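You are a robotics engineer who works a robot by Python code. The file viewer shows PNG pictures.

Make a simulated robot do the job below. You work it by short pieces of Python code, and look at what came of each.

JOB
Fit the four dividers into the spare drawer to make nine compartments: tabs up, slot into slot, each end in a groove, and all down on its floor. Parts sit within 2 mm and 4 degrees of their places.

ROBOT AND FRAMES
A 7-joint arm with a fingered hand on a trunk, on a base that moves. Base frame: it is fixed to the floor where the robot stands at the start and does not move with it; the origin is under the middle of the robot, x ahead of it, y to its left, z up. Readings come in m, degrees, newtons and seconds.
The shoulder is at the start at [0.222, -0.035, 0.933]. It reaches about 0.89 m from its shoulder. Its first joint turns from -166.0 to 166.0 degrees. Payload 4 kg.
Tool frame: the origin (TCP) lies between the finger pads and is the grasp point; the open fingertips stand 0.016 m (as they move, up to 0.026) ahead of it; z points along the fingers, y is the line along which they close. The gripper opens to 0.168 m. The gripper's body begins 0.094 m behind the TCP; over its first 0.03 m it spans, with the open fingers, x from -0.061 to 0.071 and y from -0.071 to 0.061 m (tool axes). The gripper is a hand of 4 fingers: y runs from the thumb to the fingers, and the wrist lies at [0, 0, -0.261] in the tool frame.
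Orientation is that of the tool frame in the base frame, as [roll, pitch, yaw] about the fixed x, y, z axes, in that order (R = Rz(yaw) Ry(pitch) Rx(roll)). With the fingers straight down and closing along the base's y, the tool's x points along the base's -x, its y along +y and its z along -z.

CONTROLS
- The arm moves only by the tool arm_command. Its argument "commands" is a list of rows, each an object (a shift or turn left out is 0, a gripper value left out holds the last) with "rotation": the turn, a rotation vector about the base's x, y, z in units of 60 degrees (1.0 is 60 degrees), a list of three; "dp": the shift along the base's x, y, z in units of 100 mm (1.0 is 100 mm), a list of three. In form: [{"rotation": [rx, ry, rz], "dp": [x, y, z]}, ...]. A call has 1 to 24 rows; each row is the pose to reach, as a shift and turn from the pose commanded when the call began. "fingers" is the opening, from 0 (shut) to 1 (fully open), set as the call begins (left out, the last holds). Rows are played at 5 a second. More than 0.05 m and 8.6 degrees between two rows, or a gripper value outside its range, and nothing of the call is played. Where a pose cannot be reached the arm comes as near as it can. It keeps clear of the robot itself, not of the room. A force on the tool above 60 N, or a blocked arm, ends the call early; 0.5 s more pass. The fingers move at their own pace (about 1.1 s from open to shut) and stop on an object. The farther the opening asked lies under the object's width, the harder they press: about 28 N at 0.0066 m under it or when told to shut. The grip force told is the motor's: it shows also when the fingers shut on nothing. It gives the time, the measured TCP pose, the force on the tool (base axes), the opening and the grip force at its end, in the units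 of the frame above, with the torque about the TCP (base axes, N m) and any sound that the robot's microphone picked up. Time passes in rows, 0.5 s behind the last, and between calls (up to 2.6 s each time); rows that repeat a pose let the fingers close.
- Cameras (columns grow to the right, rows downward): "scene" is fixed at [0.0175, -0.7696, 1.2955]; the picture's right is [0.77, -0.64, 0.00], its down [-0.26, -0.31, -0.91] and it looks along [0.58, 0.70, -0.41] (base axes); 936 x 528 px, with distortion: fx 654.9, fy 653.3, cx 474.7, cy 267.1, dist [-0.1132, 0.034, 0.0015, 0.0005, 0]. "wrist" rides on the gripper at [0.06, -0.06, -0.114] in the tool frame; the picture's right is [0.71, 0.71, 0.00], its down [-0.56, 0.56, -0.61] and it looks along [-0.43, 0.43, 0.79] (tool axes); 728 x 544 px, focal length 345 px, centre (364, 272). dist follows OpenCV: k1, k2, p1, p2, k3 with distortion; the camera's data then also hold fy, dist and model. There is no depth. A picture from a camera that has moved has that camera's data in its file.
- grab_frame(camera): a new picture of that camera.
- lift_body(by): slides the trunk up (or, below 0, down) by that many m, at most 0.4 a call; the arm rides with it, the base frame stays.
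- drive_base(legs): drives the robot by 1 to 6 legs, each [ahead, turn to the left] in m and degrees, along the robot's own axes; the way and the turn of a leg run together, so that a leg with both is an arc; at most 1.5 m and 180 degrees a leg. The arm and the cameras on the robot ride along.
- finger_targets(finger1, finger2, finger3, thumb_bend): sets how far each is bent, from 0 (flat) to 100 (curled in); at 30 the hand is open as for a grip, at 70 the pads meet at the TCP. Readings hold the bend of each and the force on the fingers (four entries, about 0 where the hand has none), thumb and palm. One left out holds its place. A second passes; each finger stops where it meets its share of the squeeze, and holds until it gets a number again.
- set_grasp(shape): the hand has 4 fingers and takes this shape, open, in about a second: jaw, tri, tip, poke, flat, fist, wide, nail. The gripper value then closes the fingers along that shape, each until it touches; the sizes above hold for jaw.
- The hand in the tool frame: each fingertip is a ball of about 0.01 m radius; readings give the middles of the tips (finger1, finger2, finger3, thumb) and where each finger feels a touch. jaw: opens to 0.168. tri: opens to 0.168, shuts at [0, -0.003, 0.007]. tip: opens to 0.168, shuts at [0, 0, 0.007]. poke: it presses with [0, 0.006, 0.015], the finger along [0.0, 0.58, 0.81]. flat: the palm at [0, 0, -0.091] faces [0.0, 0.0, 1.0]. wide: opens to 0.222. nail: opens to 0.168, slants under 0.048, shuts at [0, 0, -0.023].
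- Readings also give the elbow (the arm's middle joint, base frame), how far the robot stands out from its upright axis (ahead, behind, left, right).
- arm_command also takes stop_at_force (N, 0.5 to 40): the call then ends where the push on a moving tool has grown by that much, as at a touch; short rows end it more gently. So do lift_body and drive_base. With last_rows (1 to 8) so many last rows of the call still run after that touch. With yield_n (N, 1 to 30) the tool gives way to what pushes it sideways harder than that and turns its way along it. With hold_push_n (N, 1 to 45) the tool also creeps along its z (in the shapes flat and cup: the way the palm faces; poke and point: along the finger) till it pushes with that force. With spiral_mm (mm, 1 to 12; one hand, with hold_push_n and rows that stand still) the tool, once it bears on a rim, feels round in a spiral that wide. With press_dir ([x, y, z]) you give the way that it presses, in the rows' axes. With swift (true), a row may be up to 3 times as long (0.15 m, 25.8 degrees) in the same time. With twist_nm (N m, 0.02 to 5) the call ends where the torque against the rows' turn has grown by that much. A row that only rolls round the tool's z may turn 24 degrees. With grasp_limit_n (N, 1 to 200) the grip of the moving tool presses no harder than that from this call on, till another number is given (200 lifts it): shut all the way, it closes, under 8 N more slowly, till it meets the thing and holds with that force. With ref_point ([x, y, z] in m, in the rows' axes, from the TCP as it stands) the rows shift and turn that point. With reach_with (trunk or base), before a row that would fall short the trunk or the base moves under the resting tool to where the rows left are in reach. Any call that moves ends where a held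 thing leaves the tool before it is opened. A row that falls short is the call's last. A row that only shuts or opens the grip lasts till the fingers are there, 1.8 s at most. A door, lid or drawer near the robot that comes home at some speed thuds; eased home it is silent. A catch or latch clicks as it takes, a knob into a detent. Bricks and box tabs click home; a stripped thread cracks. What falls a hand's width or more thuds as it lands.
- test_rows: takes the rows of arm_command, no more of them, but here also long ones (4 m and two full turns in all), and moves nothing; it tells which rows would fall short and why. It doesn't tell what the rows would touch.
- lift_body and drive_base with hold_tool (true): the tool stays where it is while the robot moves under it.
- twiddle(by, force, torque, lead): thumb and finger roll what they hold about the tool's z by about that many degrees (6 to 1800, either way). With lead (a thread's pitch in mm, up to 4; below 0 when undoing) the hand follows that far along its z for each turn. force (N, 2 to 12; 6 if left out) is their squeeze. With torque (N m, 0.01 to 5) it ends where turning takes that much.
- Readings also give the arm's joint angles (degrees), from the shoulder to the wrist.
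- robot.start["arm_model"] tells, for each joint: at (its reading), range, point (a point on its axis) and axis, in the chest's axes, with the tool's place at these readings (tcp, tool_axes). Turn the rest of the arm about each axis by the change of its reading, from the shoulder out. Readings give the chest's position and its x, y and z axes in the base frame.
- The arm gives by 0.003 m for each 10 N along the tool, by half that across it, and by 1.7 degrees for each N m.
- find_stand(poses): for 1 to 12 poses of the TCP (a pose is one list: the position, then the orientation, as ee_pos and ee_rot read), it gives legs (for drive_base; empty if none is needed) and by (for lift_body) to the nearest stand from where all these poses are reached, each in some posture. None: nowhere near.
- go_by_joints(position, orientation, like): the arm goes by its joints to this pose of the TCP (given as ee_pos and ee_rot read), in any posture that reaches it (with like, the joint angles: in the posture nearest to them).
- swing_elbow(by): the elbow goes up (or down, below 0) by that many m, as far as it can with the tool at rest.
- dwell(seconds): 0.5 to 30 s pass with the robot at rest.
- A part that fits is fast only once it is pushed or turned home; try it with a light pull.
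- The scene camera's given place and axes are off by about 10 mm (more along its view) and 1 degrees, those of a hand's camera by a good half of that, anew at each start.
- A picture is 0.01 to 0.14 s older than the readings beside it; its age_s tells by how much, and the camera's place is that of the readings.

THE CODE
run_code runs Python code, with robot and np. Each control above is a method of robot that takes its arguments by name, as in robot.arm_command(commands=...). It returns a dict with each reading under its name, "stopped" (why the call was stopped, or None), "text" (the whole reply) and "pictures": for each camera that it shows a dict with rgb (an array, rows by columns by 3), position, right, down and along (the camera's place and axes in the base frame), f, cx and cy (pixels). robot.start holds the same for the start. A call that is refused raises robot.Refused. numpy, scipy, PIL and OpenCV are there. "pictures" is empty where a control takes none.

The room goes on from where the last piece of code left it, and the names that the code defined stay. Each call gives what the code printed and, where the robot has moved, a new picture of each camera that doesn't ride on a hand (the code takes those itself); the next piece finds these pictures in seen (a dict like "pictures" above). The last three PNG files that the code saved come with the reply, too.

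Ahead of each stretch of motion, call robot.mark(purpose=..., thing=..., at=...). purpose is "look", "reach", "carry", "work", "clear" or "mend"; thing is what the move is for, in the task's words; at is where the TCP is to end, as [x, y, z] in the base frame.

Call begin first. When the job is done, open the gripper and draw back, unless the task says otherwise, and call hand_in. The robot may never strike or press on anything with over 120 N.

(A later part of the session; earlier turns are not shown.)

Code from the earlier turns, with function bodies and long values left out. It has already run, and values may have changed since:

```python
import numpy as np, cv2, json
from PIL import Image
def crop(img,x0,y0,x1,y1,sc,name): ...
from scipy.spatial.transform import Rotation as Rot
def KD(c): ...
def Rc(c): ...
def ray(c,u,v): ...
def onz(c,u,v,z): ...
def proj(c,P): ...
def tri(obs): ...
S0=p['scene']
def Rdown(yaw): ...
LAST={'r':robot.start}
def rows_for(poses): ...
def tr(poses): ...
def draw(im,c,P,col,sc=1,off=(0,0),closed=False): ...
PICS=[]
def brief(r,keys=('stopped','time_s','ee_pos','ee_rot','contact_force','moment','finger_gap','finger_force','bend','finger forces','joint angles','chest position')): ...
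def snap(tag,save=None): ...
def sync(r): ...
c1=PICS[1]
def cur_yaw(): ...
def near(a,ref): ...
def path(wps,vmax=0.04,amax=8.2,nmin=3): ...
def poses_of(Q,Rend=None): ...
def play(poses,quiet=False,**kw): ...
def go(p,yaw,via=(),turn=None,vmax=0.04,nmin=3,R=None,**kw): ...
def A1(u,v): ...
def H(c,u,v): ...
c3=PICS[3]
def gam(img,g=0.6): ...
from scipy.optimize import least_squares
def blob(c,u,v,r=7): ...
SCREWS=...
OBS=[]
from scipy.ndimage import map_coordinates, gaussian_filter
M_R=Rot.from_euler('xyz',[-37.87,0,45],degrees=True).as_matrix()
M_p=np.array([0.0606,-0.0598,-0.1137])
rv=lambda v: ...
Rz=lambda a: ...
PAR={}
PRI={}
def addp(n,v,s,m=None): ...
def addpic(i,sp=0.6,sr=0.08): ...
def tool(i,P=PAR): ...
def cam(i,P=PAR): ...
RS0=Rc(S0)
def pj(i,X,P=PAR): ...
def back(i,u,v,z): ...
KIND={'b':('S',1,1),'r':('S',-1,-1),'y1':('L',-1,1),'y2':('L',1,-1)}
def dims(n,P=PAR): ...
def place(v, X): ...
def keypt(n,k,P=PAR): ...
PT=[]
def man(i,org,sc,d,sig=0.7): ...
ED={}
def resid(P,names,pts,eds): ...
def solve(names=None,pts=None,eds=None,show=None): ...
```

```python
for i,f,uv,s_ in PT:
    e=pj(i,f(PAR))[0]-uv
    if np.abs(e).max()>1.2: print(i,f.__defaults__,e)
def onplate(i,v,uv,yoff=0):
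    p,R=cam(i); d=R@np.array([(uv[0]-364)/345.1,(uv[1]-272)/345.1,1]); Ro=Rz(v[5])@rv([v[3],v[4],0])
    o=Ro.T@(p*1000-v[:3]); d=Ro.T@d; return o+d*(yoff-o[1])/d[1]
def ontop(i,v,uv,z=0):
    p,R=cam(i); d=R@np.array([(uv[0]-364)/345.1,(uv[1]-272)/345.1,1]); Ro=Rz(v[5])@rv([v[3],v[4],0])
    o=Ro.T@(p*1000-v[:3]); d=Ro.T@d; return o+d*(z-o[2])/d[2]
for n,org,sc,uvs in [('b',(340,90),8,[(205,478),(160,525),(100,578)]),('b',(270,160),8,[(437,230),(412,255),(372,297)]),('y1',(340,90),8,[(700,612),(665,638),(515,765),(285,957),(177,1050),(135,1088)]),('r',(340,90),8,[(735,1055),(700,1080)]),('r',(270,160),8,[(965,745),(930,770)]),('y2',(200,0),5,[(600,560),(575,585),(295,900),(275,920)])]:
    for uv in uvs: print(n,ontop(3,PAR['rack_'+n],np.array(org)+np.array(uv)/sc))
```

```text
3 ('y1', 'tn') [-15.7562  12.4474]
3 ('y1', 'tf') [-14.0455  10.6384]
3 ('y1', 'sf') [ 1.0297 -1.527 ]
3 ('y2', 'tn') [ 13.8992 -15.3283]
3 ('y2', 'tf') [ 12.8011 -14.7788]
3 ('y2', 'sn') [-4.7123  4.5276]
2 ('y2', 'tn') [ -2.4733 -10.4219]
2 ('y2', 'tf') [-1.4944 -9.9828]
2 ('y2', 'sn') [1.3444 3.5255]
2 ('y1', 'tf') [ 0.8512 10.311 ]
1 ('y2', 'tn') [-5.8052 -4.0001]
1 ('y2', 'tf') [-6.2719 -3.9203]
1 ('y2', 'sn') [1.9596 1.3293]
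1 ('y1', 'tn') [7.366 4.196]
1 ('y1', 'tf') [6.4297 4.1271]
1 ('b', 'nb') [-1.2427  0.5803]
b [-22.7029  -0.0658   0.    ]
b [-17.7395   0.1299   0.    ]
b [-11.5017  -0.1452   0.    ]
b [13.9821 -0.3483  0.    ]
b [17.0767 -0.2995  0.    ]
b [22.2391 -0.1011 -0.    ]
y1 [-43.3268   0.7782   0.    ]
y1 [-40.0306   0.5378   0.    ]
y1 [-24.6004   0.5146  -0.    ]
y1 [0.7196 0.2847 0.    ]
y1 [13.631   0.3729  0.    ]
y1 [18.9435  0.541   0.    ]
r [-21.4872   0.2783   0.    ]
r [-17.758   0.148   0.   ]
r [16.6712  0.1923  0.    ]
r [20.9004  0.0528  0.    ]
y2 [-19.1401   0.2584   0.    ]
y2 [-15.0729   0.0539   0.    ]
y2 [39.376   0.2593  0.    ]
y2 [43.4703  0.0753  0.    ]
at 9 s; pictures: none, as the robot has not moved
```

```python
del PAR['dd']
# sizes: Ls, Ll, H, tabW, tabH, t, slotW ; slots: blue a,b,tab ; red a,b,tab ; long down, up, tab
addp('dd',[108.6,178.5,29,22,11,2.4,3.6],[5,5,5,5,5,1,1])
addp('sl',[-20,20,0,-20,20,0,-41.6,16.5,-12.5],3)
def dims(n,P=PAR):
    Ls,Ll,H,tw,th,t,sw=P['dd']; s=P['sl']
    if n=='b': return Ls,H,tw,th,t,sw,[(s[0],1),(s[1],1)],s[2]
    if n=='r': return Ls,H,tw,th,t,sw,[(s[3],-1),(s[4],-1)],s[5]
    if n=='y1': return Ll,H,tw,th,t,sw,[(s[6],-1),(s[7],1)],s[8]
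    return Ll,H,tw,th,t,sw,[(-s[7],1),(-s[6],-1)],-s[8]
def keypt(n,k,P=PAR):
    L,H,tw,th,t,sw,sl,xt=dims(n,P)
    return np.array({'n':(-L/2,0,0),'f':(L/2,0,0),'tn':(xt-tw/2,0,th),'tf':(xt+tw/2,0,th),'sn':(sl[0][0]-sw/2,0,0),'sf':(sl[1][0]-sw/2,0,0),'nb':(-L/2,0,-H)}[k])
def profile(n,P=PAR):  # counter-clockwise in (x,z)
    L,H,tw,th,t,sw,sl,xt=dims(n,P); V=[(-L/2,-H)]
    for x,d in sl:
        if d<0: V+=[(x-sw/2,-H),(x-sw/2,-H/2),(x+sw/2,-H/2),(x+sw/2,-H)]
    V+=[(L/2,-H),(L/2,0)]
    up=lambda x:[(x+sw/2,0),(x+sw/2,-H/2),(x-sw/2,-H/2),(x-sw/2,0)]
    if sl[1][1]>0: V+=up(sl[1][0])
    V+=[(xt+tw/2,0),(xt+tw/2,th),(xt-tw/2,th),(xt-tw/2,0)]
    if sl[0][1]>0: V+=up(sl[0][0])
    V+=[(-L/2,0)]; return np.array(V),t
def div_edges(n,P=PAR):
    V,t=profile(n,P); A=np.c_[V[:,0],0*V[:,0]-t/2,V[:,1]]; B=A+[0,t,0]
    return np.concatenate([np.stack([A,np.roll(A,-1,0)],1),np.stack([B,np.roll(B,-1,0)],1),np.stack([A,B],1)])
def div_boxes(n,P=PAR):
    L,H,tw,th,t,sw,sl,xt=dims(n,P); xs=[-L/2,sl[0][0]-sw/2,sl[0][0]+sw/2,sl[1][0]-sw/2,sl[1][0]+sw/2,L/2]
    zs=[(-H,0),(-H,-H/2) if sl[0][1]>0 else (-H/2,0),(-H,0),(-H,-H/2) if sl[1][1]>0 else (-H/2,0),(-H,0)]
    return [((xs[k],-t/2,zs[k][0]),(xs[k+1],t/2,zs[k][1])) for k in range(5)]+[((xt-tw/2,-t/2,0),(xt+tw/2,t/2,th))]
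def frame(v): return v[:3]/1000, Rz(v[5])@rv([v[3],v[4],0])
def hidden(o,X,fr,boxes,eps=0.04):
    p,R=fr; o=(o-p)@R*1000; X=(X-p)@R*1000; D=X-o; h=np.zeros(len(X),bool)
    for lo,hi in boxes:
        a=(np.array(lo)+eps-o)/D; b=(np.array(hi)-eps-o)/D; t0=np.minimum(a,b).max(1); t1=np.maximum(a,b).min(1)
        h|=(t0<t1)&(t0<1)&(t1>0)
    return h
def measure(key,i,efun,occl=(),mask=None,rng=2.0,step=3.0,thr=8,sig=0.35,sel=None,endpx=1.5):
    """efun(P)-> Ex2x3 world edges; stores subpixel edge points"""
    E=efun(PAR); a=pj(i,E[:,0]); b=pj(i,E[:,1]); ln=np.linalg.norm(b-a,axis=1); id_=[];fr=[]
    for k in range(len(E)):
        if sel is not None and not sel[k]: continue
        if ln[k]<2.5 or ln[k]>3000: continue
        n=max(1,int((ln[k]-2*endpx)/step)+1); m=min(endpx/ln[k],0.5)
        f=m+(1-2*m)*(np.arange(n)+.5)/n; id_+=[k]*n; fr+=list(f)
    id_=np.array(id_); fr=np.array(fr)[:,None]; X=E[id_,0]*(1-fr)+E[id_,1]*fr; o=cam(i)[0]
    g=SG if i=='S' else PICS[i]['g']; hh,ww=g.shape[:2]
    uv=pj(i,X); ok=(uv[:,0]>4)&(uv[:,0]<ww-4)&(uv[:,1]>4)&(uv[:,1]<hh-4)
    for f_,bx in occl: ok&=~hidden(o,X,f_,bx)
    if mask is not None: ok&=~mask[np.clip(uv[:,1].astype(int),0,hh-1),np.clip(uv[:,0].astype(int),0,ww-1)]
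    id_,fr,uv=id_[ok],fr[ok],uv[ok]; tg=((b-a)/ln[:,None])[id_]; nr=np.c_[-tg[:,1],tg[:,0]]
    s=np.arange(-rng-1,rng+1.01,0.25); prof=0
    for w in ((-1,0,1) ):
        ww_=np.where(ln[id_]>8,w,0)[:,None,None]
        Q=uv[:,None]+s[None,:,None]*nr[:,None]+ww_*tg[:,None]-.5
        prof=prof+np.stack([map_coordinates(g[:,:,ch],[Q[...,1],Q[...,0]],order=3,mode='nearest') for ch in range(3)],-1)/3
    G=np.linalg.norm(prof[:,3:-1]-prof[:,1:-3],axis=2)*2; sc=s[2:-2]
    pk=(G[:,1:-1]>G[:,:-2])&(G[:,1:-1]>=G[:,2:])&(G[:,1:-1]>thr)&(np.abs(sc[1:-1])<=rng)
    score=np.where(pk,G[:,1:-1]**.5*np.exp(-(sc[1:-1]/rng)**2*1.5),0); j=score.argmax(1)+1; ok=score.max(1)>0; r_=np.arange(len(j))
    g0,g1,g2=G[r_,j-1],G[r_,j],G[r_,j+1]; off=sc[j]+0.25*0.5*(g0-g2)/np.minimum(g0-2*g1+g2,-1e-6)
    id_,fr,nr=id_[ok],fr[ok],nr[ok]; m=(uv+off[:,None]*np.c_[-tg[:,1],tg[:,0]])[ok]
    def f(P,id_=id_,fr=fr):
        E=efun(P); return E[id_,0]*(1-fr)+E[id_,1]*fr
    if ok.sum(): ED[key]=(i,f,m,nr,sig)
    else: ED.pop(key,None)
    return int(ok.sum())
def wedges(fr,E): return fr[0]+(E/1000)@fr[1].T
SG=gaussian_filter(S0['rgb'].astype(float),(0.5,0.5,0))
def overlay(i,Es,box,sc,name,g=0.7,pts=True,img=None,occl=()):
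    x0,y0,x1,y1=box; src=img if img is not None else (S0['rgb'] if i=='S' else PICS[i]['rgb'])
    im=np.array(Image.fromarray(gam(src,g)[y0:y1,x0:x1]).resize(((x1-x0)*sc,(y1-y0)*sc),Image.BICUBIC))
    T=lambda q: np.round(((q-(x0,y0))*sc-.5)*16).astype(np.int32)
    for E,col in Es:
        for e in E:
            X=e[0]+np.linspace(0,1,25)[:,None]*(e[1]-e[0]); h=np.zeros(25,bool)
            for f_,bx in occl: h|=hidden(cam(i)[0],X,f_,bx)
            q=T(pj(i,X))
            for k in range(24):
                if not(h[k] or h[k+1]): cv2.line(im,tuple(map(int,q[k])),tuple(map(int,q[k+1])),col,1,cv2.LINE_AA,4)
    if pts:
        for j,f,m,nr,s_ in ED.values():
            if j==i:
                for q in T(m): cv2.circle(im,tuple(map(int,q)),24,(255,0,255),-1,cv2.LINE_AA,4)
    Image.fromarray(im).save(name)
solve(show=['dd','sl','mount'])
def rack_occl(names=('b','r','y1','y2')):
    oc=[(frame(PAR['rack_'+n]),div_boxes(n)) for n in names]
    v=(PAR['rack_b']+PAR['rack_y1'])/2; v[3:5]=0
    return oc+[(frame(v),[((-42,-70,-40),(42,70,-14))])]
m0=np.zeros((544,728),bool); cv2.fillPoly(m0.view(np.uint8),[np.array([(0,0),(178,0),(178,262),(208,360),(215,544),(0,544)])],1)
m1=np.zeros((544,728),bool); m1[:,563:]=True
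for it in range(3):
    oc=rack_occl()
    for i in (0,1,2,3):
        for n in (KIND if i else ['r']):
            measure(('rack',n,i),i,lambda P,n=n: wedges(frame(P['rack_'+n]),div_edges(n,P)),oc,mask={0:m0,1:m1}.get(i),rng=1.5,sig=0.3 if i==3 else 0.5)
    solve(show=[] if it<2 else None)
Es=[(wedges(frame(PAR['rack_'+n]),div_edges(n)),(0,255,0)) for n in KIND]
overlay(3,Es,(270,90,500,300),6,'a.png',occl=rack_occl())
```

```text
chi2/n 0.16 n 235 it 2
mount [ 0.08 -2.47 -0.05 -0.02  0.47  0.26] +- [0.96 1.37 4.62 0.15 0.11 0.17]
dd [108.73 177.94  29.07  19.87  11.46   2.4    4.7 ] +- [0.64 0.87 0.67 0.3  0.43 1.   0.59]
sl [-20.46  20.    -0.21 -20.    20.    -0.37 -41.6   16.17 -12.65] +- [0.54 3.   0.43 3.   3.   0.44 3.   0.36 0.28]
chi2/n 0.40 n 1748 it 5
chi2/n 0.38 n 1756 it 4
chi2/n 0.38 n 1758 it 4
mount [-0.06 -1.89 -0.2   0.05  0.52  0.31] +- [0.85 0.95 4.62 0.11 0.09 0.16]
scene [0. 0. 0. 0. 0. 0.] +- [15.  15.  15.   1.5  1.5  1.5]
T0 [ 0.29 -0.06  0.24 -0.01 -0.05  0.  ] +- [0.58 0.59 0.56 0.08 0.07 0.07]
T1 [-0.22 -0.04  0.61  0.04 -0.04 -0.03] +- [0.56 0.56 0.52 0.07 0.08 0.05]
T2 [-0.18  0.3  -0.7  -0.03 -0.01 -0.01] +- [0.4  0.4  0.39 0.07 0.07 0.05]
T3 [ 0.51 -0.01 -0.1  -0.    0.08  0.06] +- [0.55 0.55 0.43 0.07 0.07 0.05]
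rack_b [644.11 239.96 836.85   0.03  -0.19  65.42] +- [0.78 0.8  4.67 0.17 0.17 0.17]
rack_r [582.32 268.45 836.64   0.3   -0.09  65.28] +- [0.68 0.71 4.66 0.21 0.15 0.17]
rack_y1 [613.17 254.03 836.75  -0.04  -0.11  65.37] +- [0.72 0.75 4.66 0.14 0.12 0.16]
rack_y2 [675.03 225.84 836.82   0.06  -0.13  65.45] +- [0.86 0.86 4.67 0.12 0.14 0.16]
s0 [413.99 329.38] +- [0.67 0.66]
s1 [506.19 339.34] +- [0.67 0.69]
s2 [597.86 349.3 ] +- [0.75 0.8 ]
s3 [689.81 359.33] +- [0.89 0.98]
tz [801.69] +- [4.68]
dd [108.61 178.24  29.18  21.    11.03   2.69   4.03] +- [0.34 0.56 0.2  0.13 0.09 0.02 0.12]
sl [-20.05  19.92   0.14 -20.    20.    -0.39 -40.97  16.11 -12.96] +- [0.15 0.16 0.16 3.   3.   0.15 0.25 0.12 0.12]
at 9 s; pictures: a.png
```

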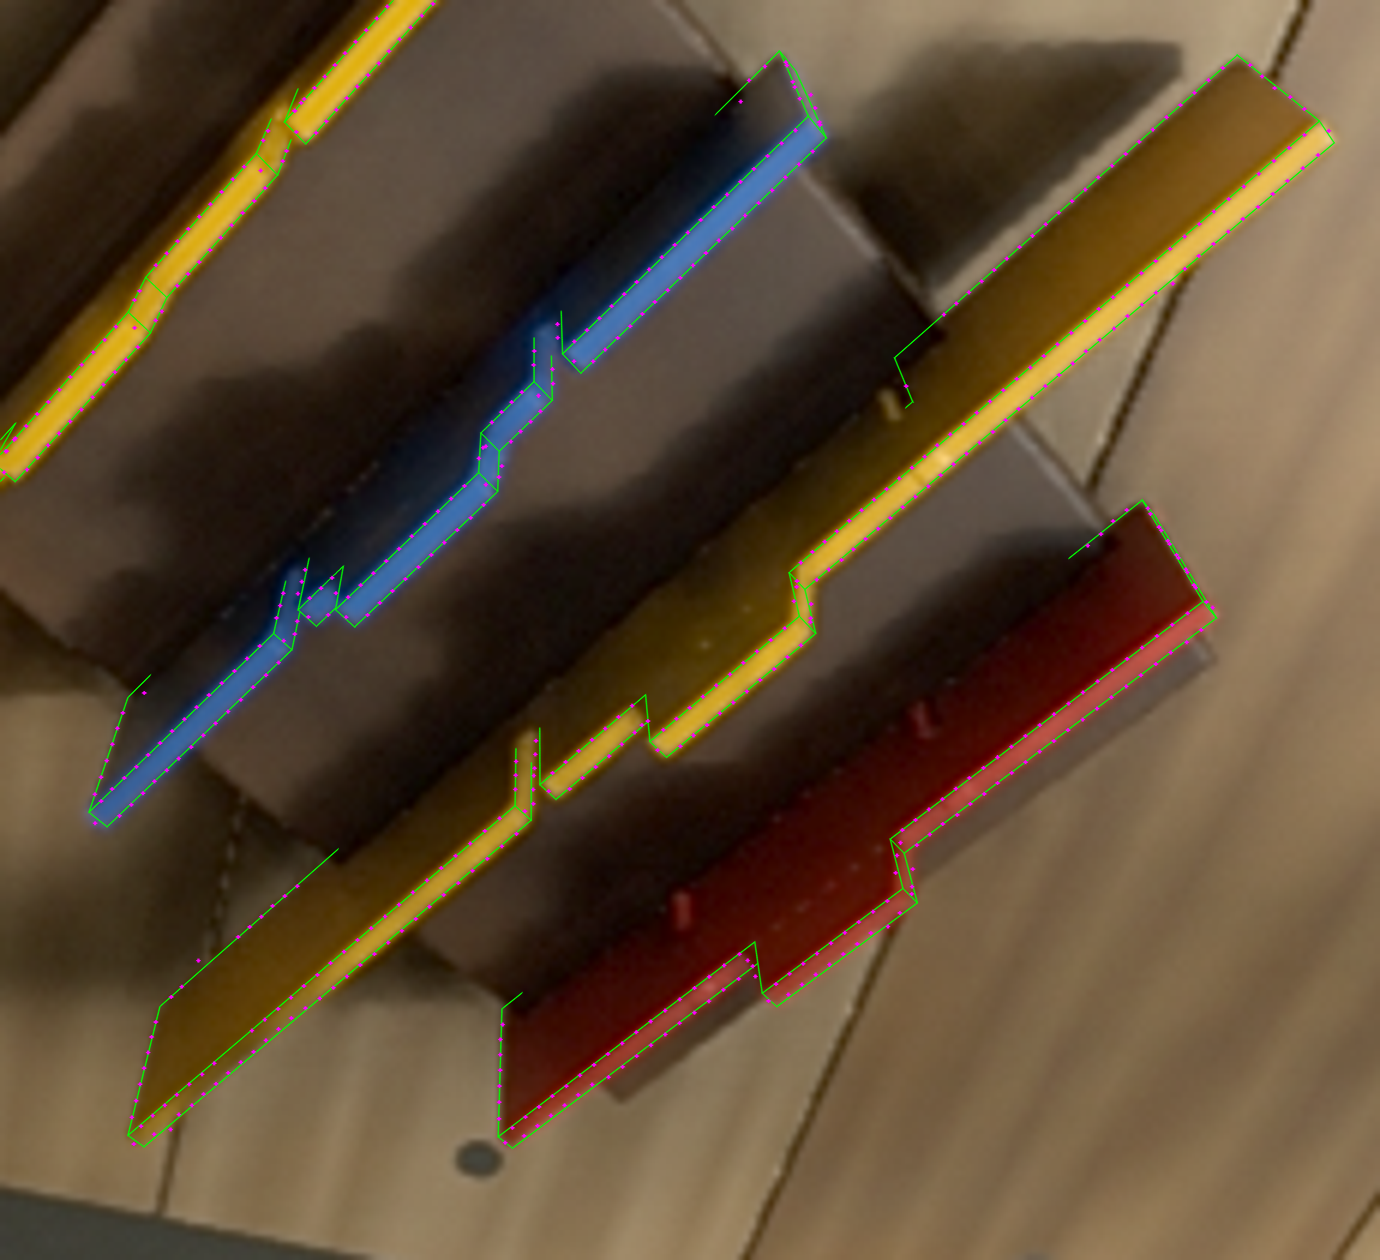

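```python
def sphere_outline(i,Xt,r=0.01):
    p,R=tool(i); C=p+R@np.array(Xt); o=cam(i)[0]; d=C-o; D=np.linalg.norm(d); d/=D
    a=np.cross(d,[0.3,0.2,1]); a/=np.linalg.norm(a); b=np.cross(d,a); th=np.linspace(0,2*np.pi,25)
    X=C-d*r*r/D+r*np.sqrt(1-r*r/D/D)*(np.outer(np.cos(th),a)+np.outer(np.sin(th),b)); return np.stack([X[:-1],X[1:]],1)
Es=[(sphere_outline(1,t),(0,255,0)) for t in [(0.0925,0,0.007),(0,0.0925,0.007),(-0.0925,0,0.007),(0,-0.0925,0.007)]]
overlay(1,Es,(40,10,700,450),2,'a.png',pts=False)
overlay(1,Es,(440,320,560,460),8,'b.png',pts=False)
```

```text
at 9 s; pictures: a.png, b.png
```

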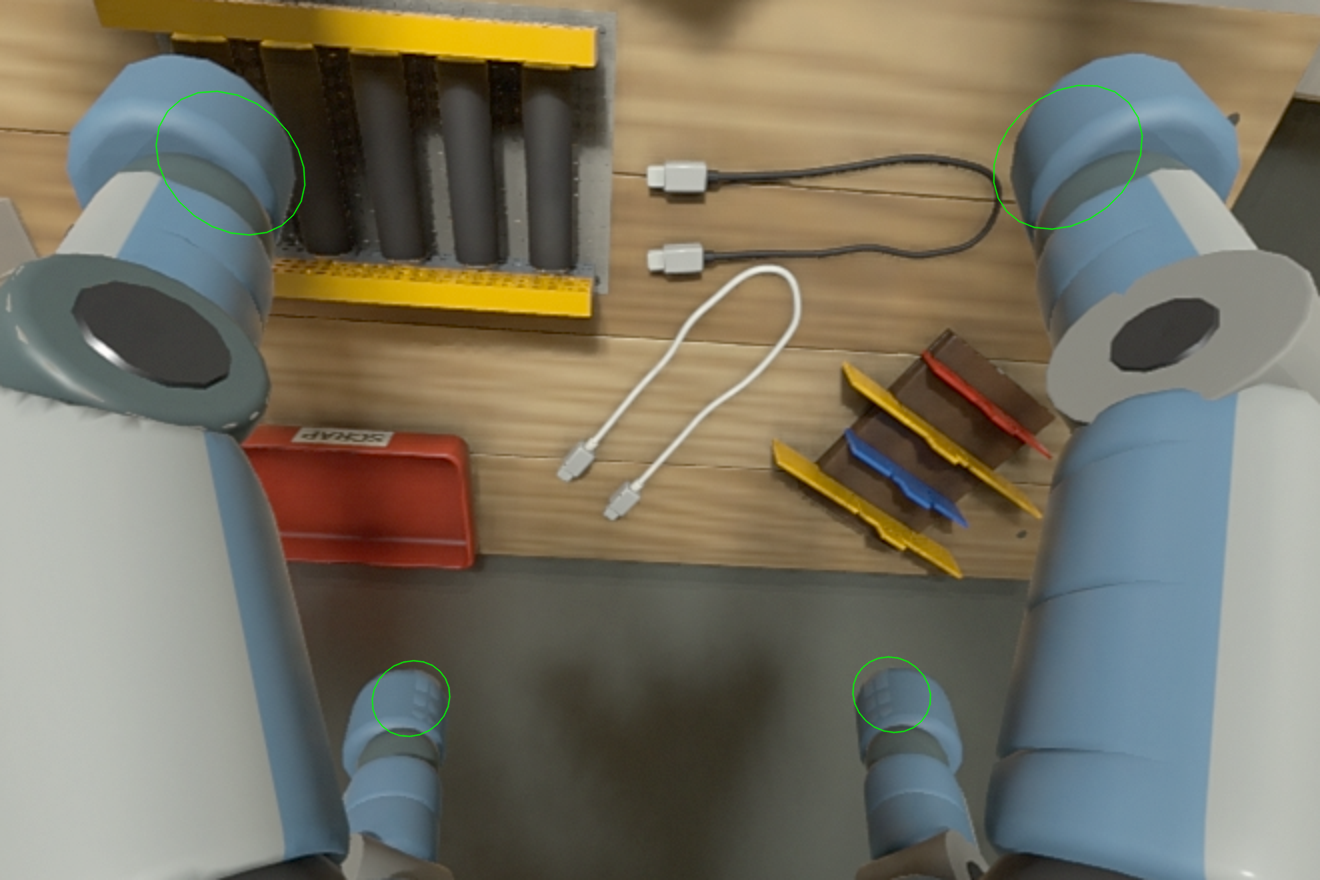

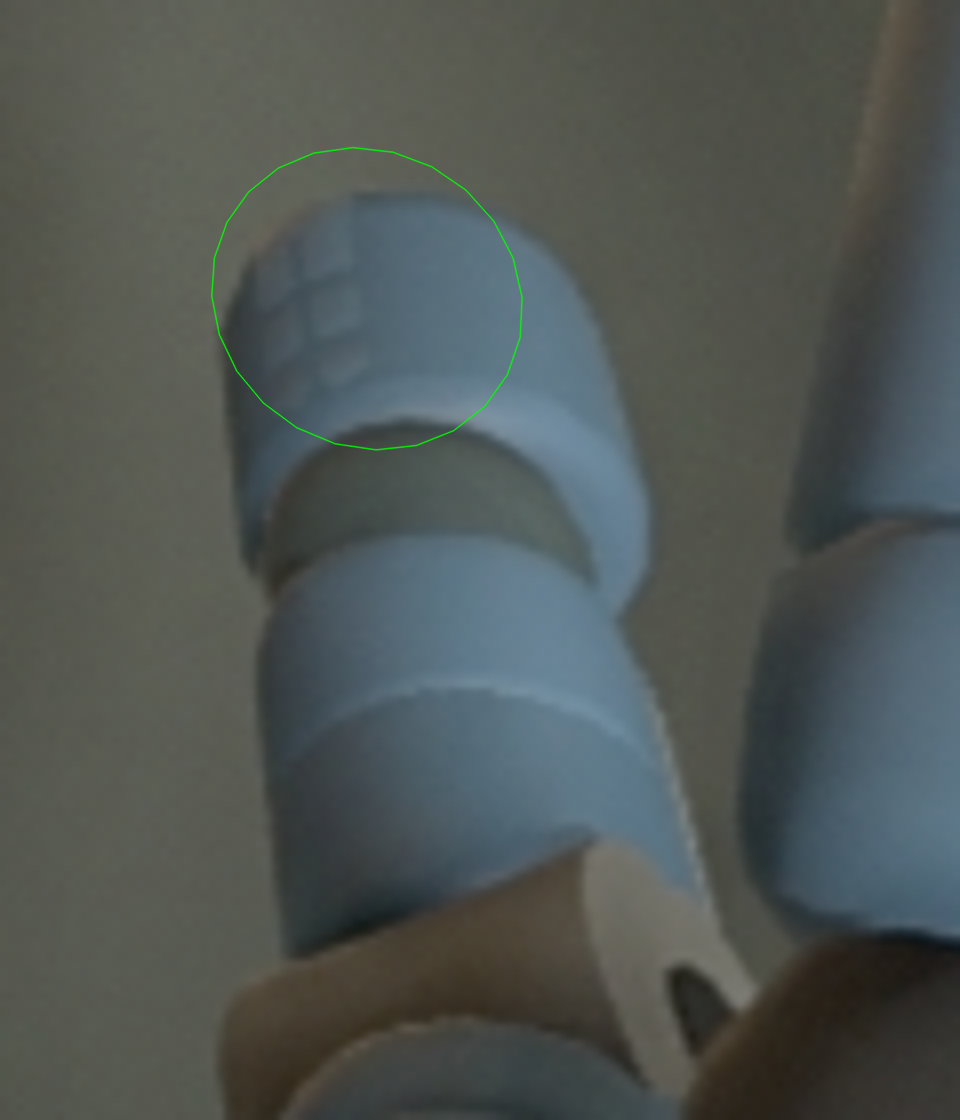

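```python
fr=[robot.grab_frame(camera='scene')['pictures']['scene']['rgb'].astype(float) for k in range(6)]
SA=np.mean(fr,0); print(np.std(fr,0).mean()); SA8=np.round(SA).astype(np.uint8)
crop(SA8,600,290,860,430,5,'a.png')
crop(S0['rgb'],330,260,620,410,5,'b.png')
crop(gam(c1['rgb'],0.8),0,0,370,310,4,'c.png')
```

```text
0.6901406965850663
at 9 s; pictures: a.png, b.png, c.png
```

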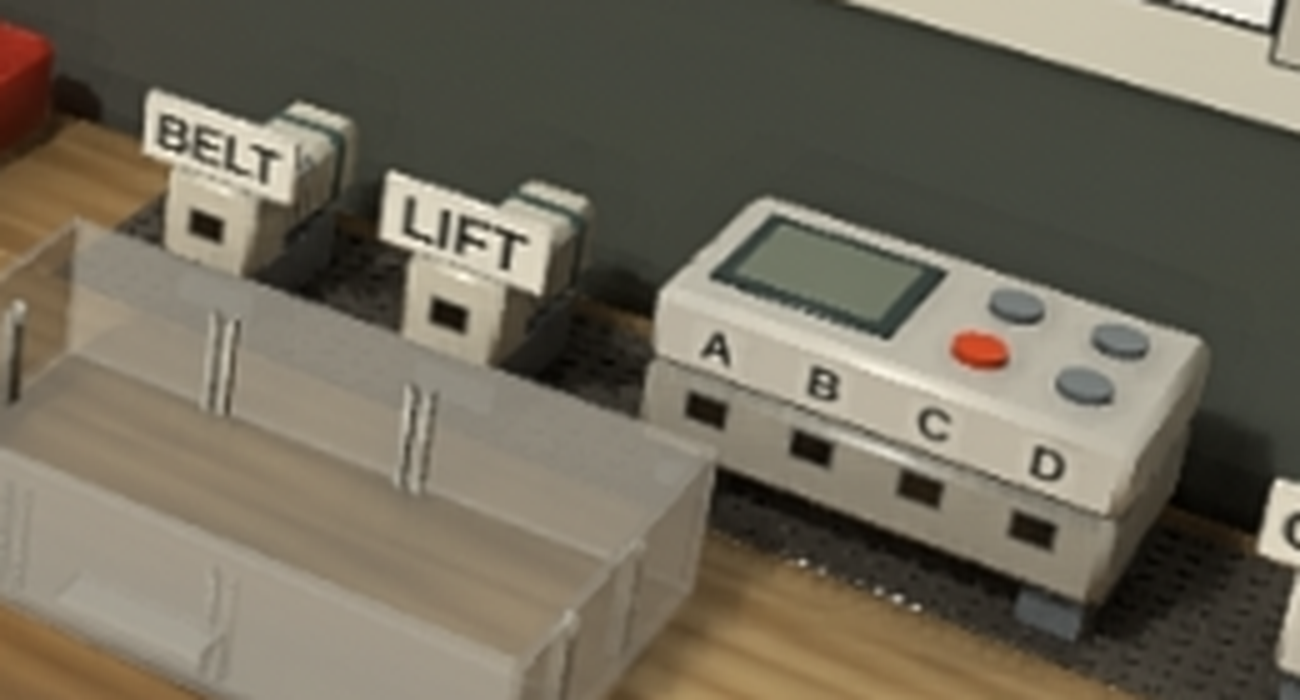

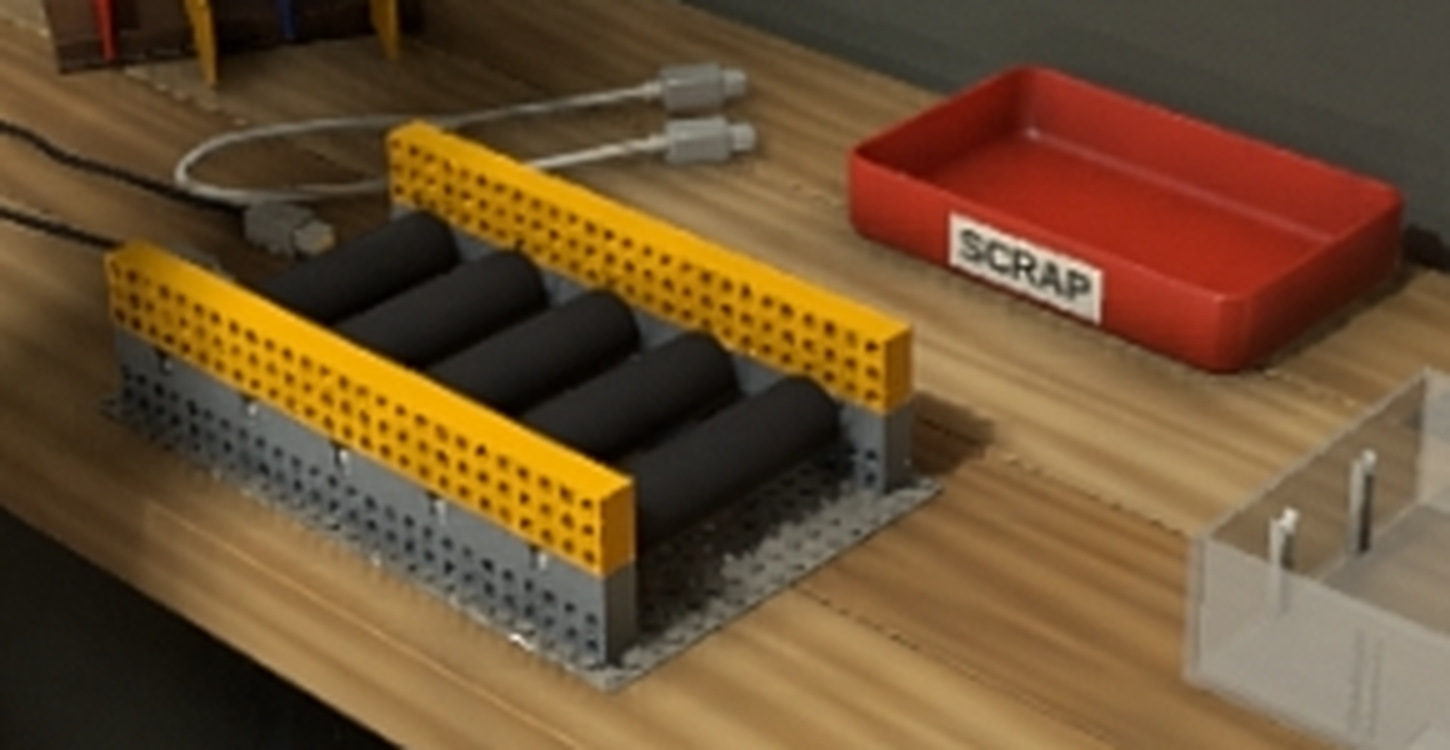

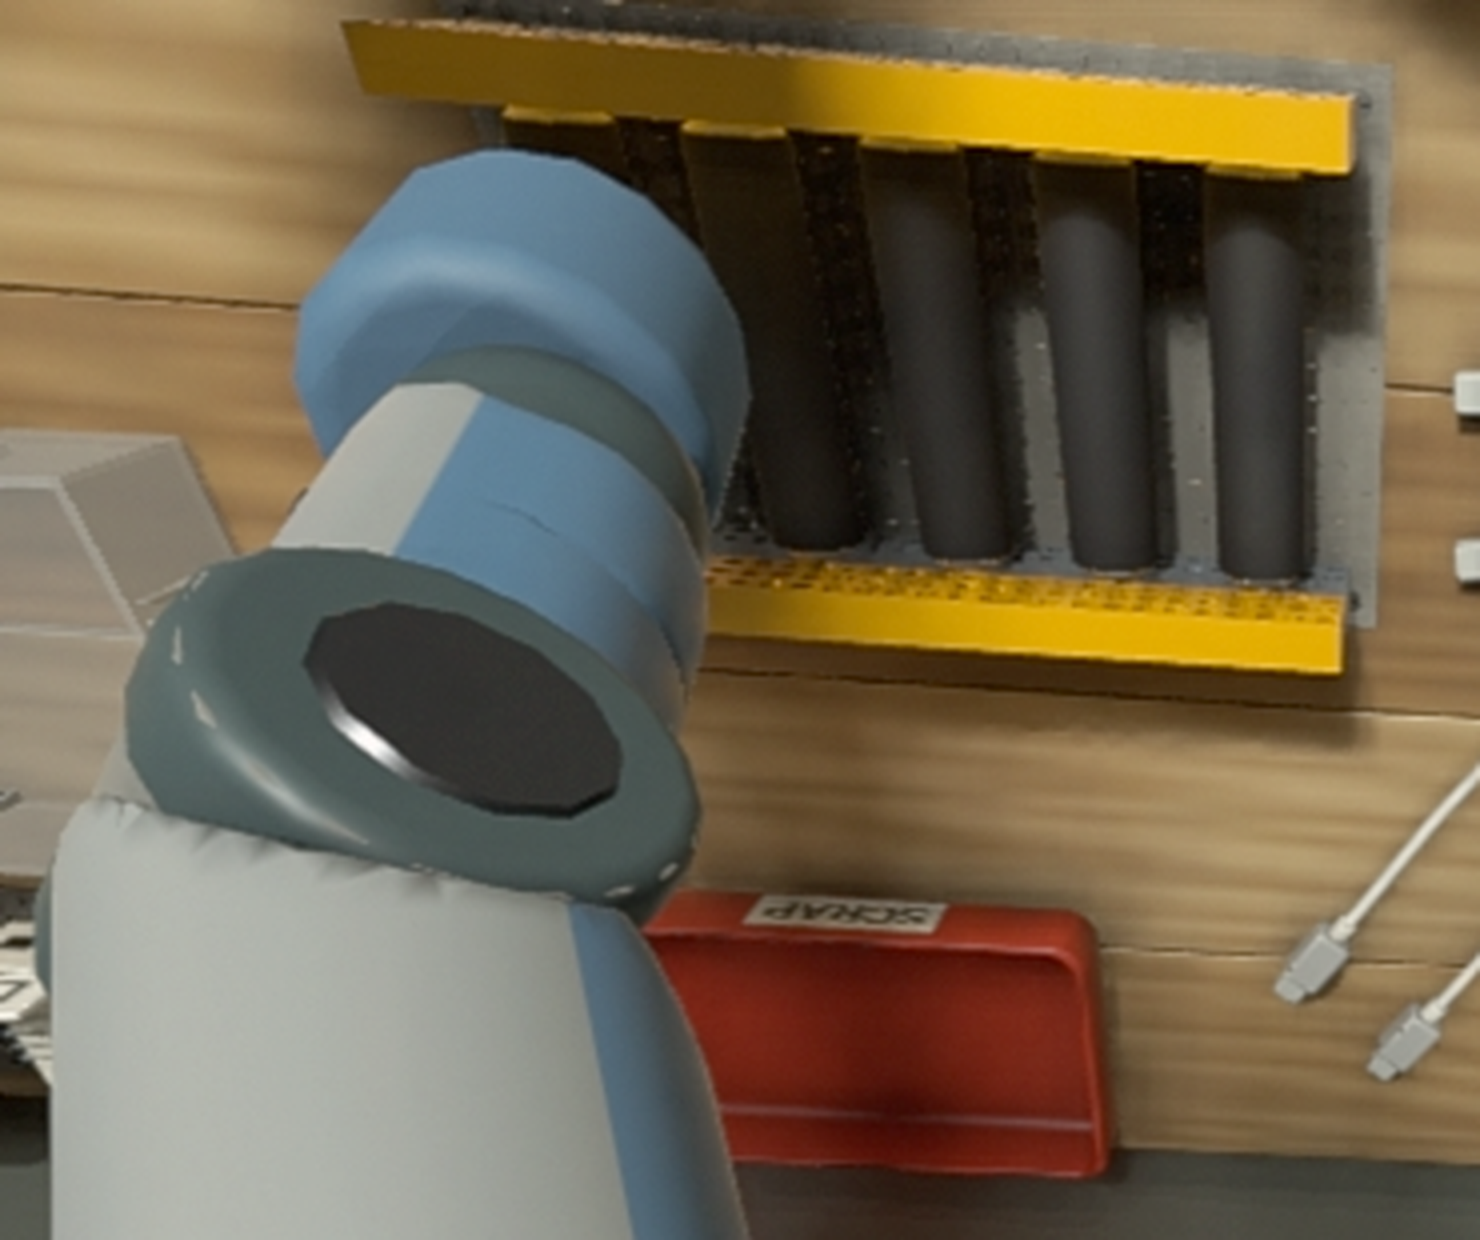

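```python
def free(name,obs,z0=None):
    X=back(obs[0][0],*obs[0][1],0.83 if z0 is None else z0)*1000; addp(name,X,200)
    for i,uv in obs: PT.append((i,(lambda P,n=name: P[n]/1000),np.array(uv,float),0.6))
B=lambda u,v:('S',(330+u/5,260+v/5)); C=lambda u,v:(1,(u/4,v/4))
free('p1',[C(343,23),B(601,488)]); free('p2',[C(362,92),B(634,479)]); free('p3',[C(1352,97),B(106,254)]); free('p4',[C(1350,173),B(137,241)])
free('p5',[C(1342,672),B(418,121)]); free('p6',[C(1342,618),B(388,131)]); free('p7',[C(1392,64),B(98,407)])
free('p8',[C(947,904),B(951,265)]); free('p9',[C(936,932),B(951,213)]); free('p10',[C(762,895),B(1102,323)]); free('p11',[C(744,923),B(1103,270)])
free('p12',[C(179,437),B(1187,680)]); free('p13',[C(59,484),B(1192,538)])
for n,uv in [('s1',(297.3,263.8)),('s3',(371.2,238.3))]: PT.append(('S',(lambda P,n=n: np.r_[P[n],P['tz']]/1000),np.array(uv),0.5))
for (n,k),(u,v) in {('y1','f'):(400,240),('y2','f'):(661,213),('b','f'):(551,275),('r','f'):(280,299),('y1','nb'):(499,620),('y2','nb'):(791,577),('b','nb'):(624,545),('r','nb'):(333,578)}.items():
    PT.append(('S',(lambda P,n=n,k=k: place(P['rack_'+n],keypt(n,k,P))[0]),np.array([310+u/8,200+v/8]),0.6))
solve(show=['scene','mount','tz','p12','p13','p1','p3'])
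for i,f,uv,s_ in PT:
    e=pj(i,f(PAR))[0]-uv
    if np.abs(e).max()>1.0: print(i,f.__defaults__,e)
tz=PAR['tz'][0]/1000
D=lambda u,v:(550+u/5,310+v/5); Aa=lambda u,v:(600+u/5,290+v/5)
for n,uv in dict(FL=D(86,430),FR=D(752,721),BR=D(942,488)).items(): print(n,back('S',*uv,tz))
for n,uv in dict(FL=D(91,289),FR=D(767,566),BR=D(967,352),BL=D(328,117)).items(): print(n,back('S',*uv,tz+0.04))
for n,uv in dict(foot=Aa(1080,642),foot2=Aa(1015,615),plate=Aa(1075,672),plate2=Aa(720,530),platecorner=Aa(112,222),wall=Aa(80,118),wall2=Aa(1250,535)).items(): print(n,back('S',*uv,tz+0.002))
for z in (0.05,0.06,0.07):
  print(z)
  for n,uv in dict(beltL=Aa(150,90),beltR=Aa(300,140),liftL=Aa(388,170),liftR=Aa(552,225),beltback=Aa(355,120),ctlL=Aa(660,290),ctlR=Aa(1120,455)).items(): print('  ',n,back('S',*uv,tz+z))
```

```text
chi2/n 0.36 n 1869 it 14
mount [-0.12 -1.89 -0.14  0.05  0.52  0.29] +- [0.84 0.93 4.42 0.11 0.08 0.16]
scene [-6.03 -7.26  2.02  0.7   0.14 -1.14] +- [4.06 5.72 6.1  0.19 0.28 0.18]
tz [801.71] +- [4.49]
p1 [ 454.15 -206.01  858.25] +- [1.41 1.69 4.77]
p3 [430.5   -1.01 855.12] +- [0.95 0.98 4.72]
p12 [ 564.28 -312.05  803.59] +- [1.88 2.15 4.93]
p13 [ 565.18 -310.9   846.9 ] +- [1.89 2.21 4.86]
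3 ('b', 'nb') [1.5316 0.6598]
3 ('r', 'tn') [ 1.0805 -0.7232]
1 ('r', 'n') [ 1.0436 -0.5525]
1 ('y2', 'nb') [-1.1501  0.313 ]
1 ('b', 'nb') [-1.2902  0.189 ]
1 ('r', 'nb') [-1.0579 -0.4437]
S ('p7',) [-0.634   1.8926]
FL [ 0.566  -0.3101  0.8017]
FR [ 0.5923 -0.4936  0.8017]
BR [ 0.709  -0.4769  0.8017]
FL [ 0.5696 -0.3059  0.8417]
FR [ 0.5955 -0.489   0.8417]
BR [ 0.711  -0.4756  0.8417]
BL [ 0.6876 -0.29    0.8417]
foot [ 0.7574 -0.5581  0.8037]
foot2 [ 0.7564 -0.5414  0.8037]
plate [ 0.7442 -0.5626  0.8037]
plate2 [ 0.7355 -0.4699  0.8037]
platecorner [ 0.7493 -0.2584  0.8037]
wall [ 0.7971 -0.2084  0.8037]
wall2 [ 0.8378 -0.5696  0.8037]
0.05
   beltL [ 0.7509 -0.2664  0.8517]
   beltR [ 0.7574 -0.3156  0.8517]
   liftL [ 0.7607 -0.3434  0.8517]
   liftR [ 0.7671 -0.3928  0.8517]
   beltback [ 0.7801 -0.3192  0.8517]
   ctlL [ 0.7571 -0.4318  0.8517]
   ctlR [ 0.769  -0.5528  0.8517]
0.06
   beltL [ 0.7343 -0.2779  0.8617]
   beltR [ 0.7406 -0.3259  0.8617]
   liftL [ 0.7439 -0.3531  0.8617]
   liftR [ 0.7502 -0.4014  0.8617]
   beltback [ 0.7629 -0.3295  0.8617]
   ctlL [ 0.7403 -0.4395  0.8617]
   ctlR [ 0.752  -0.5579  0.8617]
0.07
   beltL [ 0.7177 -0.2893  0.8717]
   beltR [ 0.7239 -0.3363  0.8717]
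   liftL [ 0.7271 -0.3629  0.8717]
   liftR [ 0.7332 -0.41    0.8717]
   beltback [ 0.7456 -0.3397  0.8717]
   ctlL [ 0.7236 -0.4473  0.8717]
   ctlR [ 0.735  -0.5629  0.8717]
at 9 s; pictures: none, as the robot has not moved
```

```python
v=PAR['rack_b']; print(v)
r=go((v[0]/1000,v[1]/1000,0.878),v[5]+180,via=[((v[0]/1000-0.003,v[1]/1000-0.001,0.91),0.7)],nmin=7,fingers=0.055)
print(r['fingertips'])
c=snap('pre blue','a.png')
```

```text
[644.1077 240.0133 836.8472   0.0365  -0.1842  65.4374]
{'stopped': None, 'time_s': 10.6, 'ee_pos': [0.6442, 0.2389, 0.8781], 'ee_rot': [179.7, -0.1, -114.6], 'contact_force': [-0.6, 0.9, 0.4], 'moment': [-0.02, 0.03, -0.01], 'finger_gap': 0.0511, 'finger_force': 0.1, 'bend': [4.0, 56.0, 4.0, 59.0], 'finger forces': [0.0, 0.0, 0.1, 0.0, 0.0, 0.0], 'joint angles': [-3.6, -75.3, 70.1, 20.3, -59.5, 89.7, -51.8], 'chest position': [0.1339, -0.0404, 1.0487]}
EXTRA ["joints allow a turn about the tool's z of: [350.0, -140.0]"]
[[0.1241, -0.0004, -0.0126], [-0.0002, 0.0391, 0.0066], [-0.1241, -0.0002, -0.0132], [-0.0001, -0.0336, 0.0068]]
pic 4 pre blue
at 11 s; pictures: scene, a.png
```

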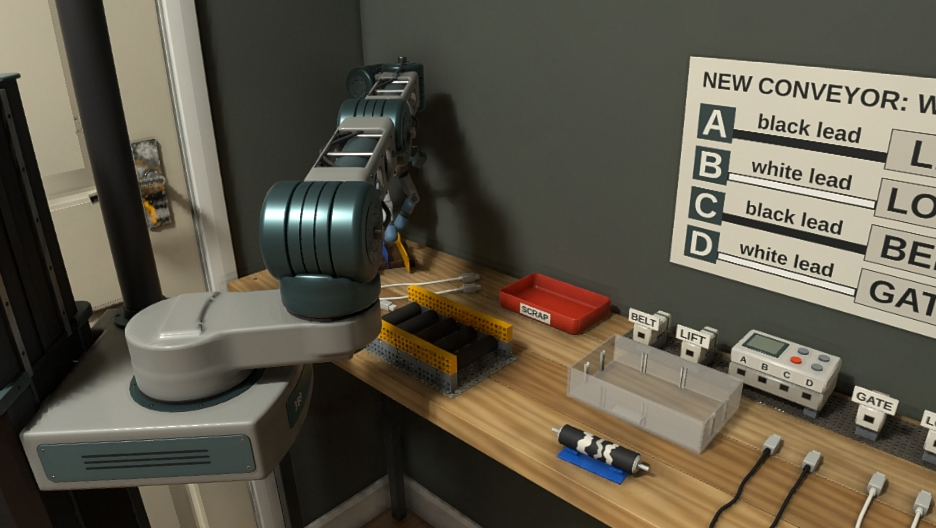

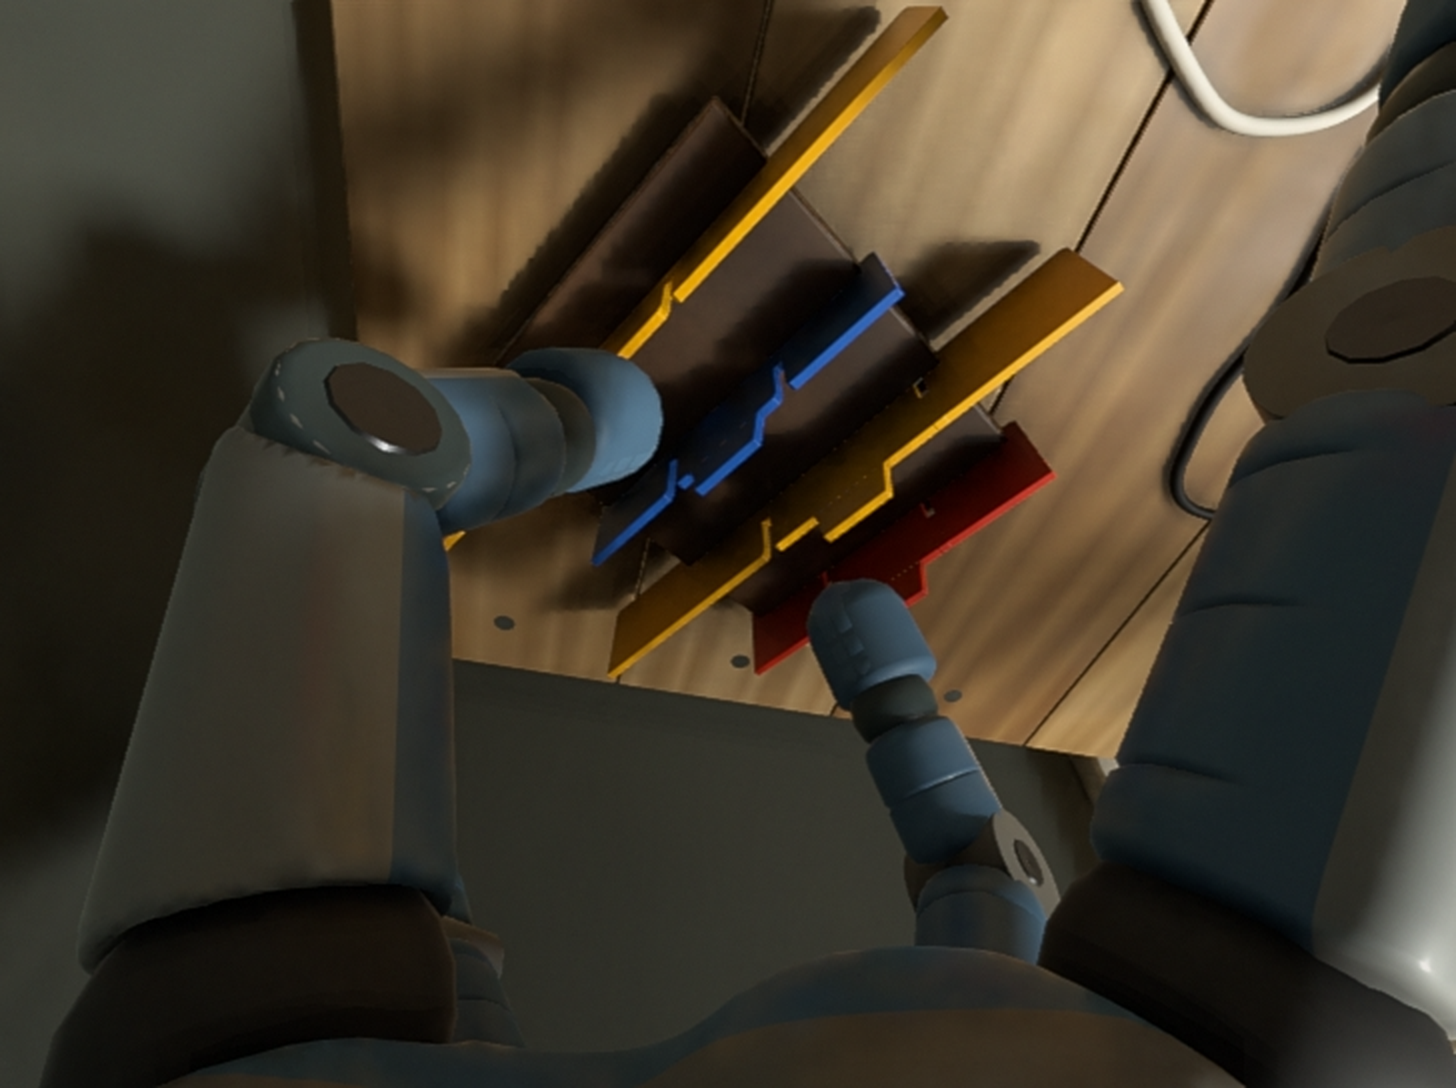

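```python
w=robot.grab_frame(camera='wrist'); print(w['text'],w['taken'])
r=robot.dwell(seconds=0.5); LAST['r']=r; brief(r); print(r['fingertips'])
c=snap('pre blue settled','a.png')
```

```text
taken 
{'stopped': None, 'time_s': 11.9, 'ee_pos': [0.6441, 0.239, 0.8781], 'ee_rot': [179.7, -0.1, -114.6], 'contact_force': [0.0, -0.6, 0.1], 'moment': [0.0, 0.03, -0.01], 'finger_gap': 0.0112, 'finger_force': 3.2, 'bend': [6.0, 70.0, 6.0, 68.0], 'finger forces': [0.0, 0.0, 0.0, 0.0, 0.0, 0.0], 'joint angles': [-3.6, -75.3, 70.1, 20.3, -59.5, 89.7, -51.8], 'chest position': [0.1339, -0.0403, 1.0487]}
[[0.1226, -0.0006, -0.0109], [-0.0003, 0.0115, 0.0038], [-0.1228, -0.0003, -0.0113], [0.0, -0.0107, 0.0049]]
pic 5 pre blue settled
at 12 s; pictures: scene, a.png
```

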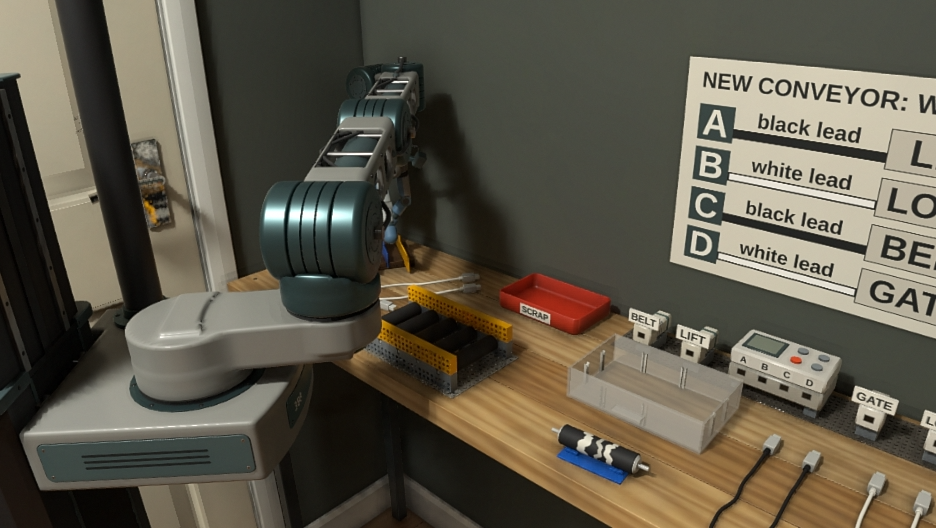

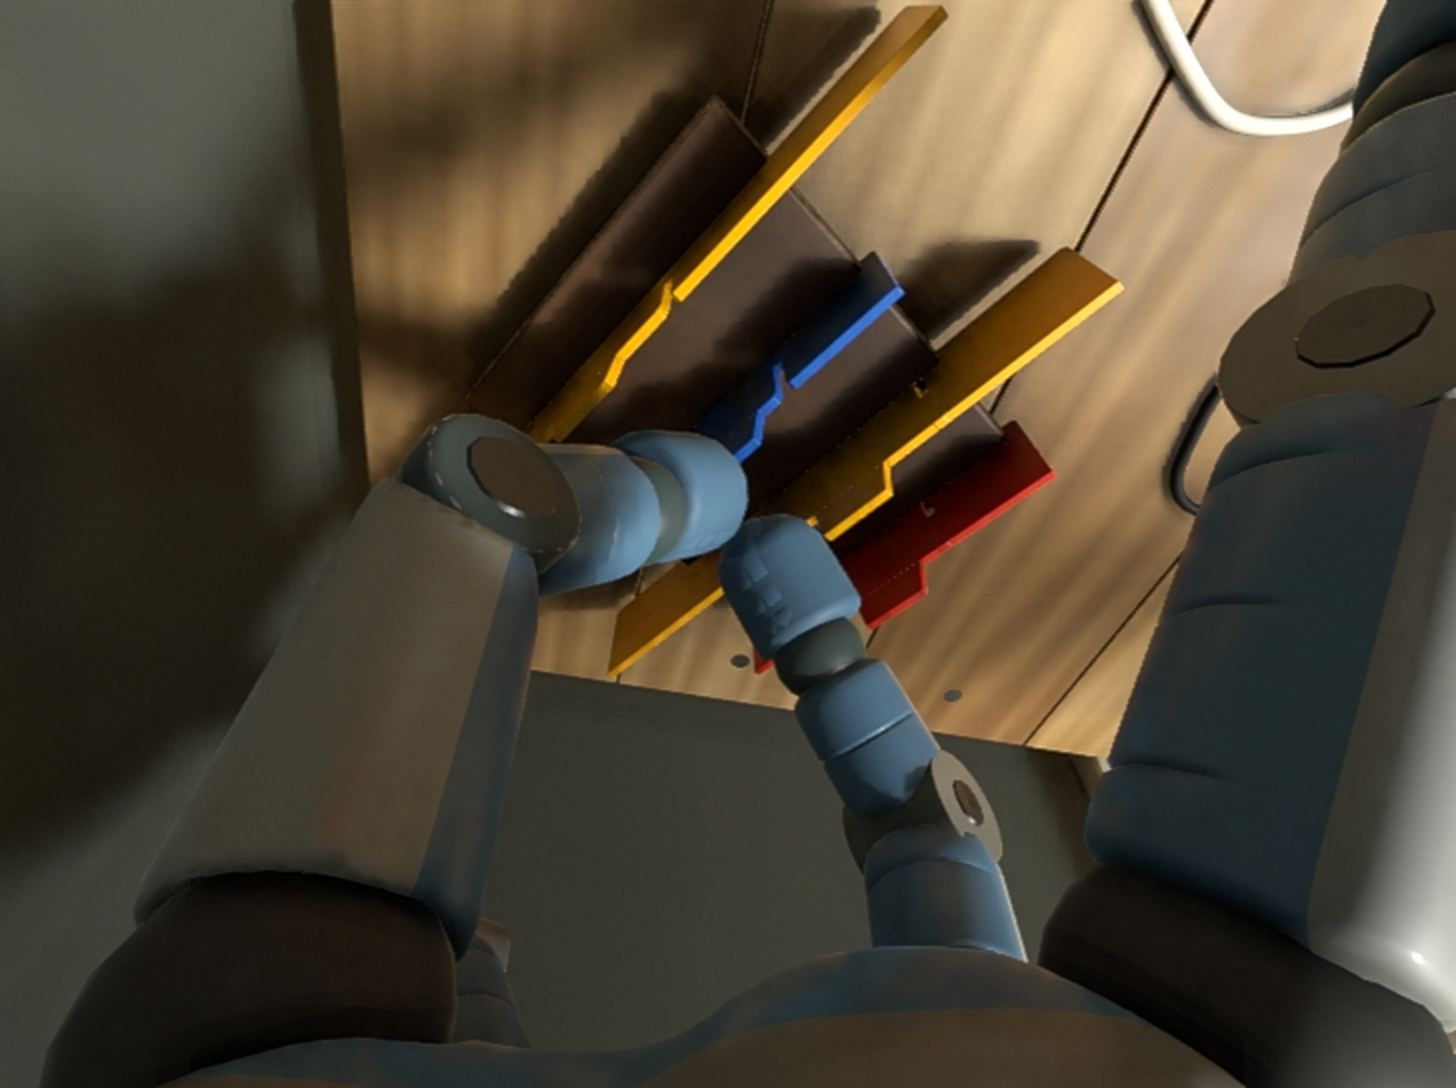

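```python
r=robot.dwell(seconds=0.5); LAST['r']=r; brief(r); print(r['fingertips'])
c=snap('pre blue settled 2')
for i in (4,5,6): addpic(i)
Es=[(sphere_outline(6,t),(0,255,0)) for t in [r['fingertips'][1],r['fingertips'][3]]]
overlay(6,Es,(280,190,460,370),6,'a.png',pts=False)
```

```text
{'stopped': None, 'time_s': 12.4, 'ee_pos': [0.6441, 0.239, 0.8781], 'ee_rot': [179.7, -0.1, -114.6], 'contact_force': [0.6, 0.0, -0.5], 'moment': [-0.01, 0.02, 0.03], 'finger_gap': 0.0089, 'finger_force': 0.0, 'bend': [5.0, 68.0, 5.0, 68.0], 'finger forces': [0.0, 0.0, 0.0, 0.0, 0.0, 0.0], 'joint angles': [-3.6, -75.3, 70.1, 20.3, -59.5, 89.7, -51.8], 'chest position': [0.1339, -0.0403, 1.0487]}
[[0.1247, 0.0004, -0.0119], [0.0008, 0.0126, 0.0059], [-0.1238, 0.0004, -0.0133], [-0.0002, -0.014, 0.0068]]
pic 6 pre blue settled 2
at 12 s; pictures: scene, a.png
```

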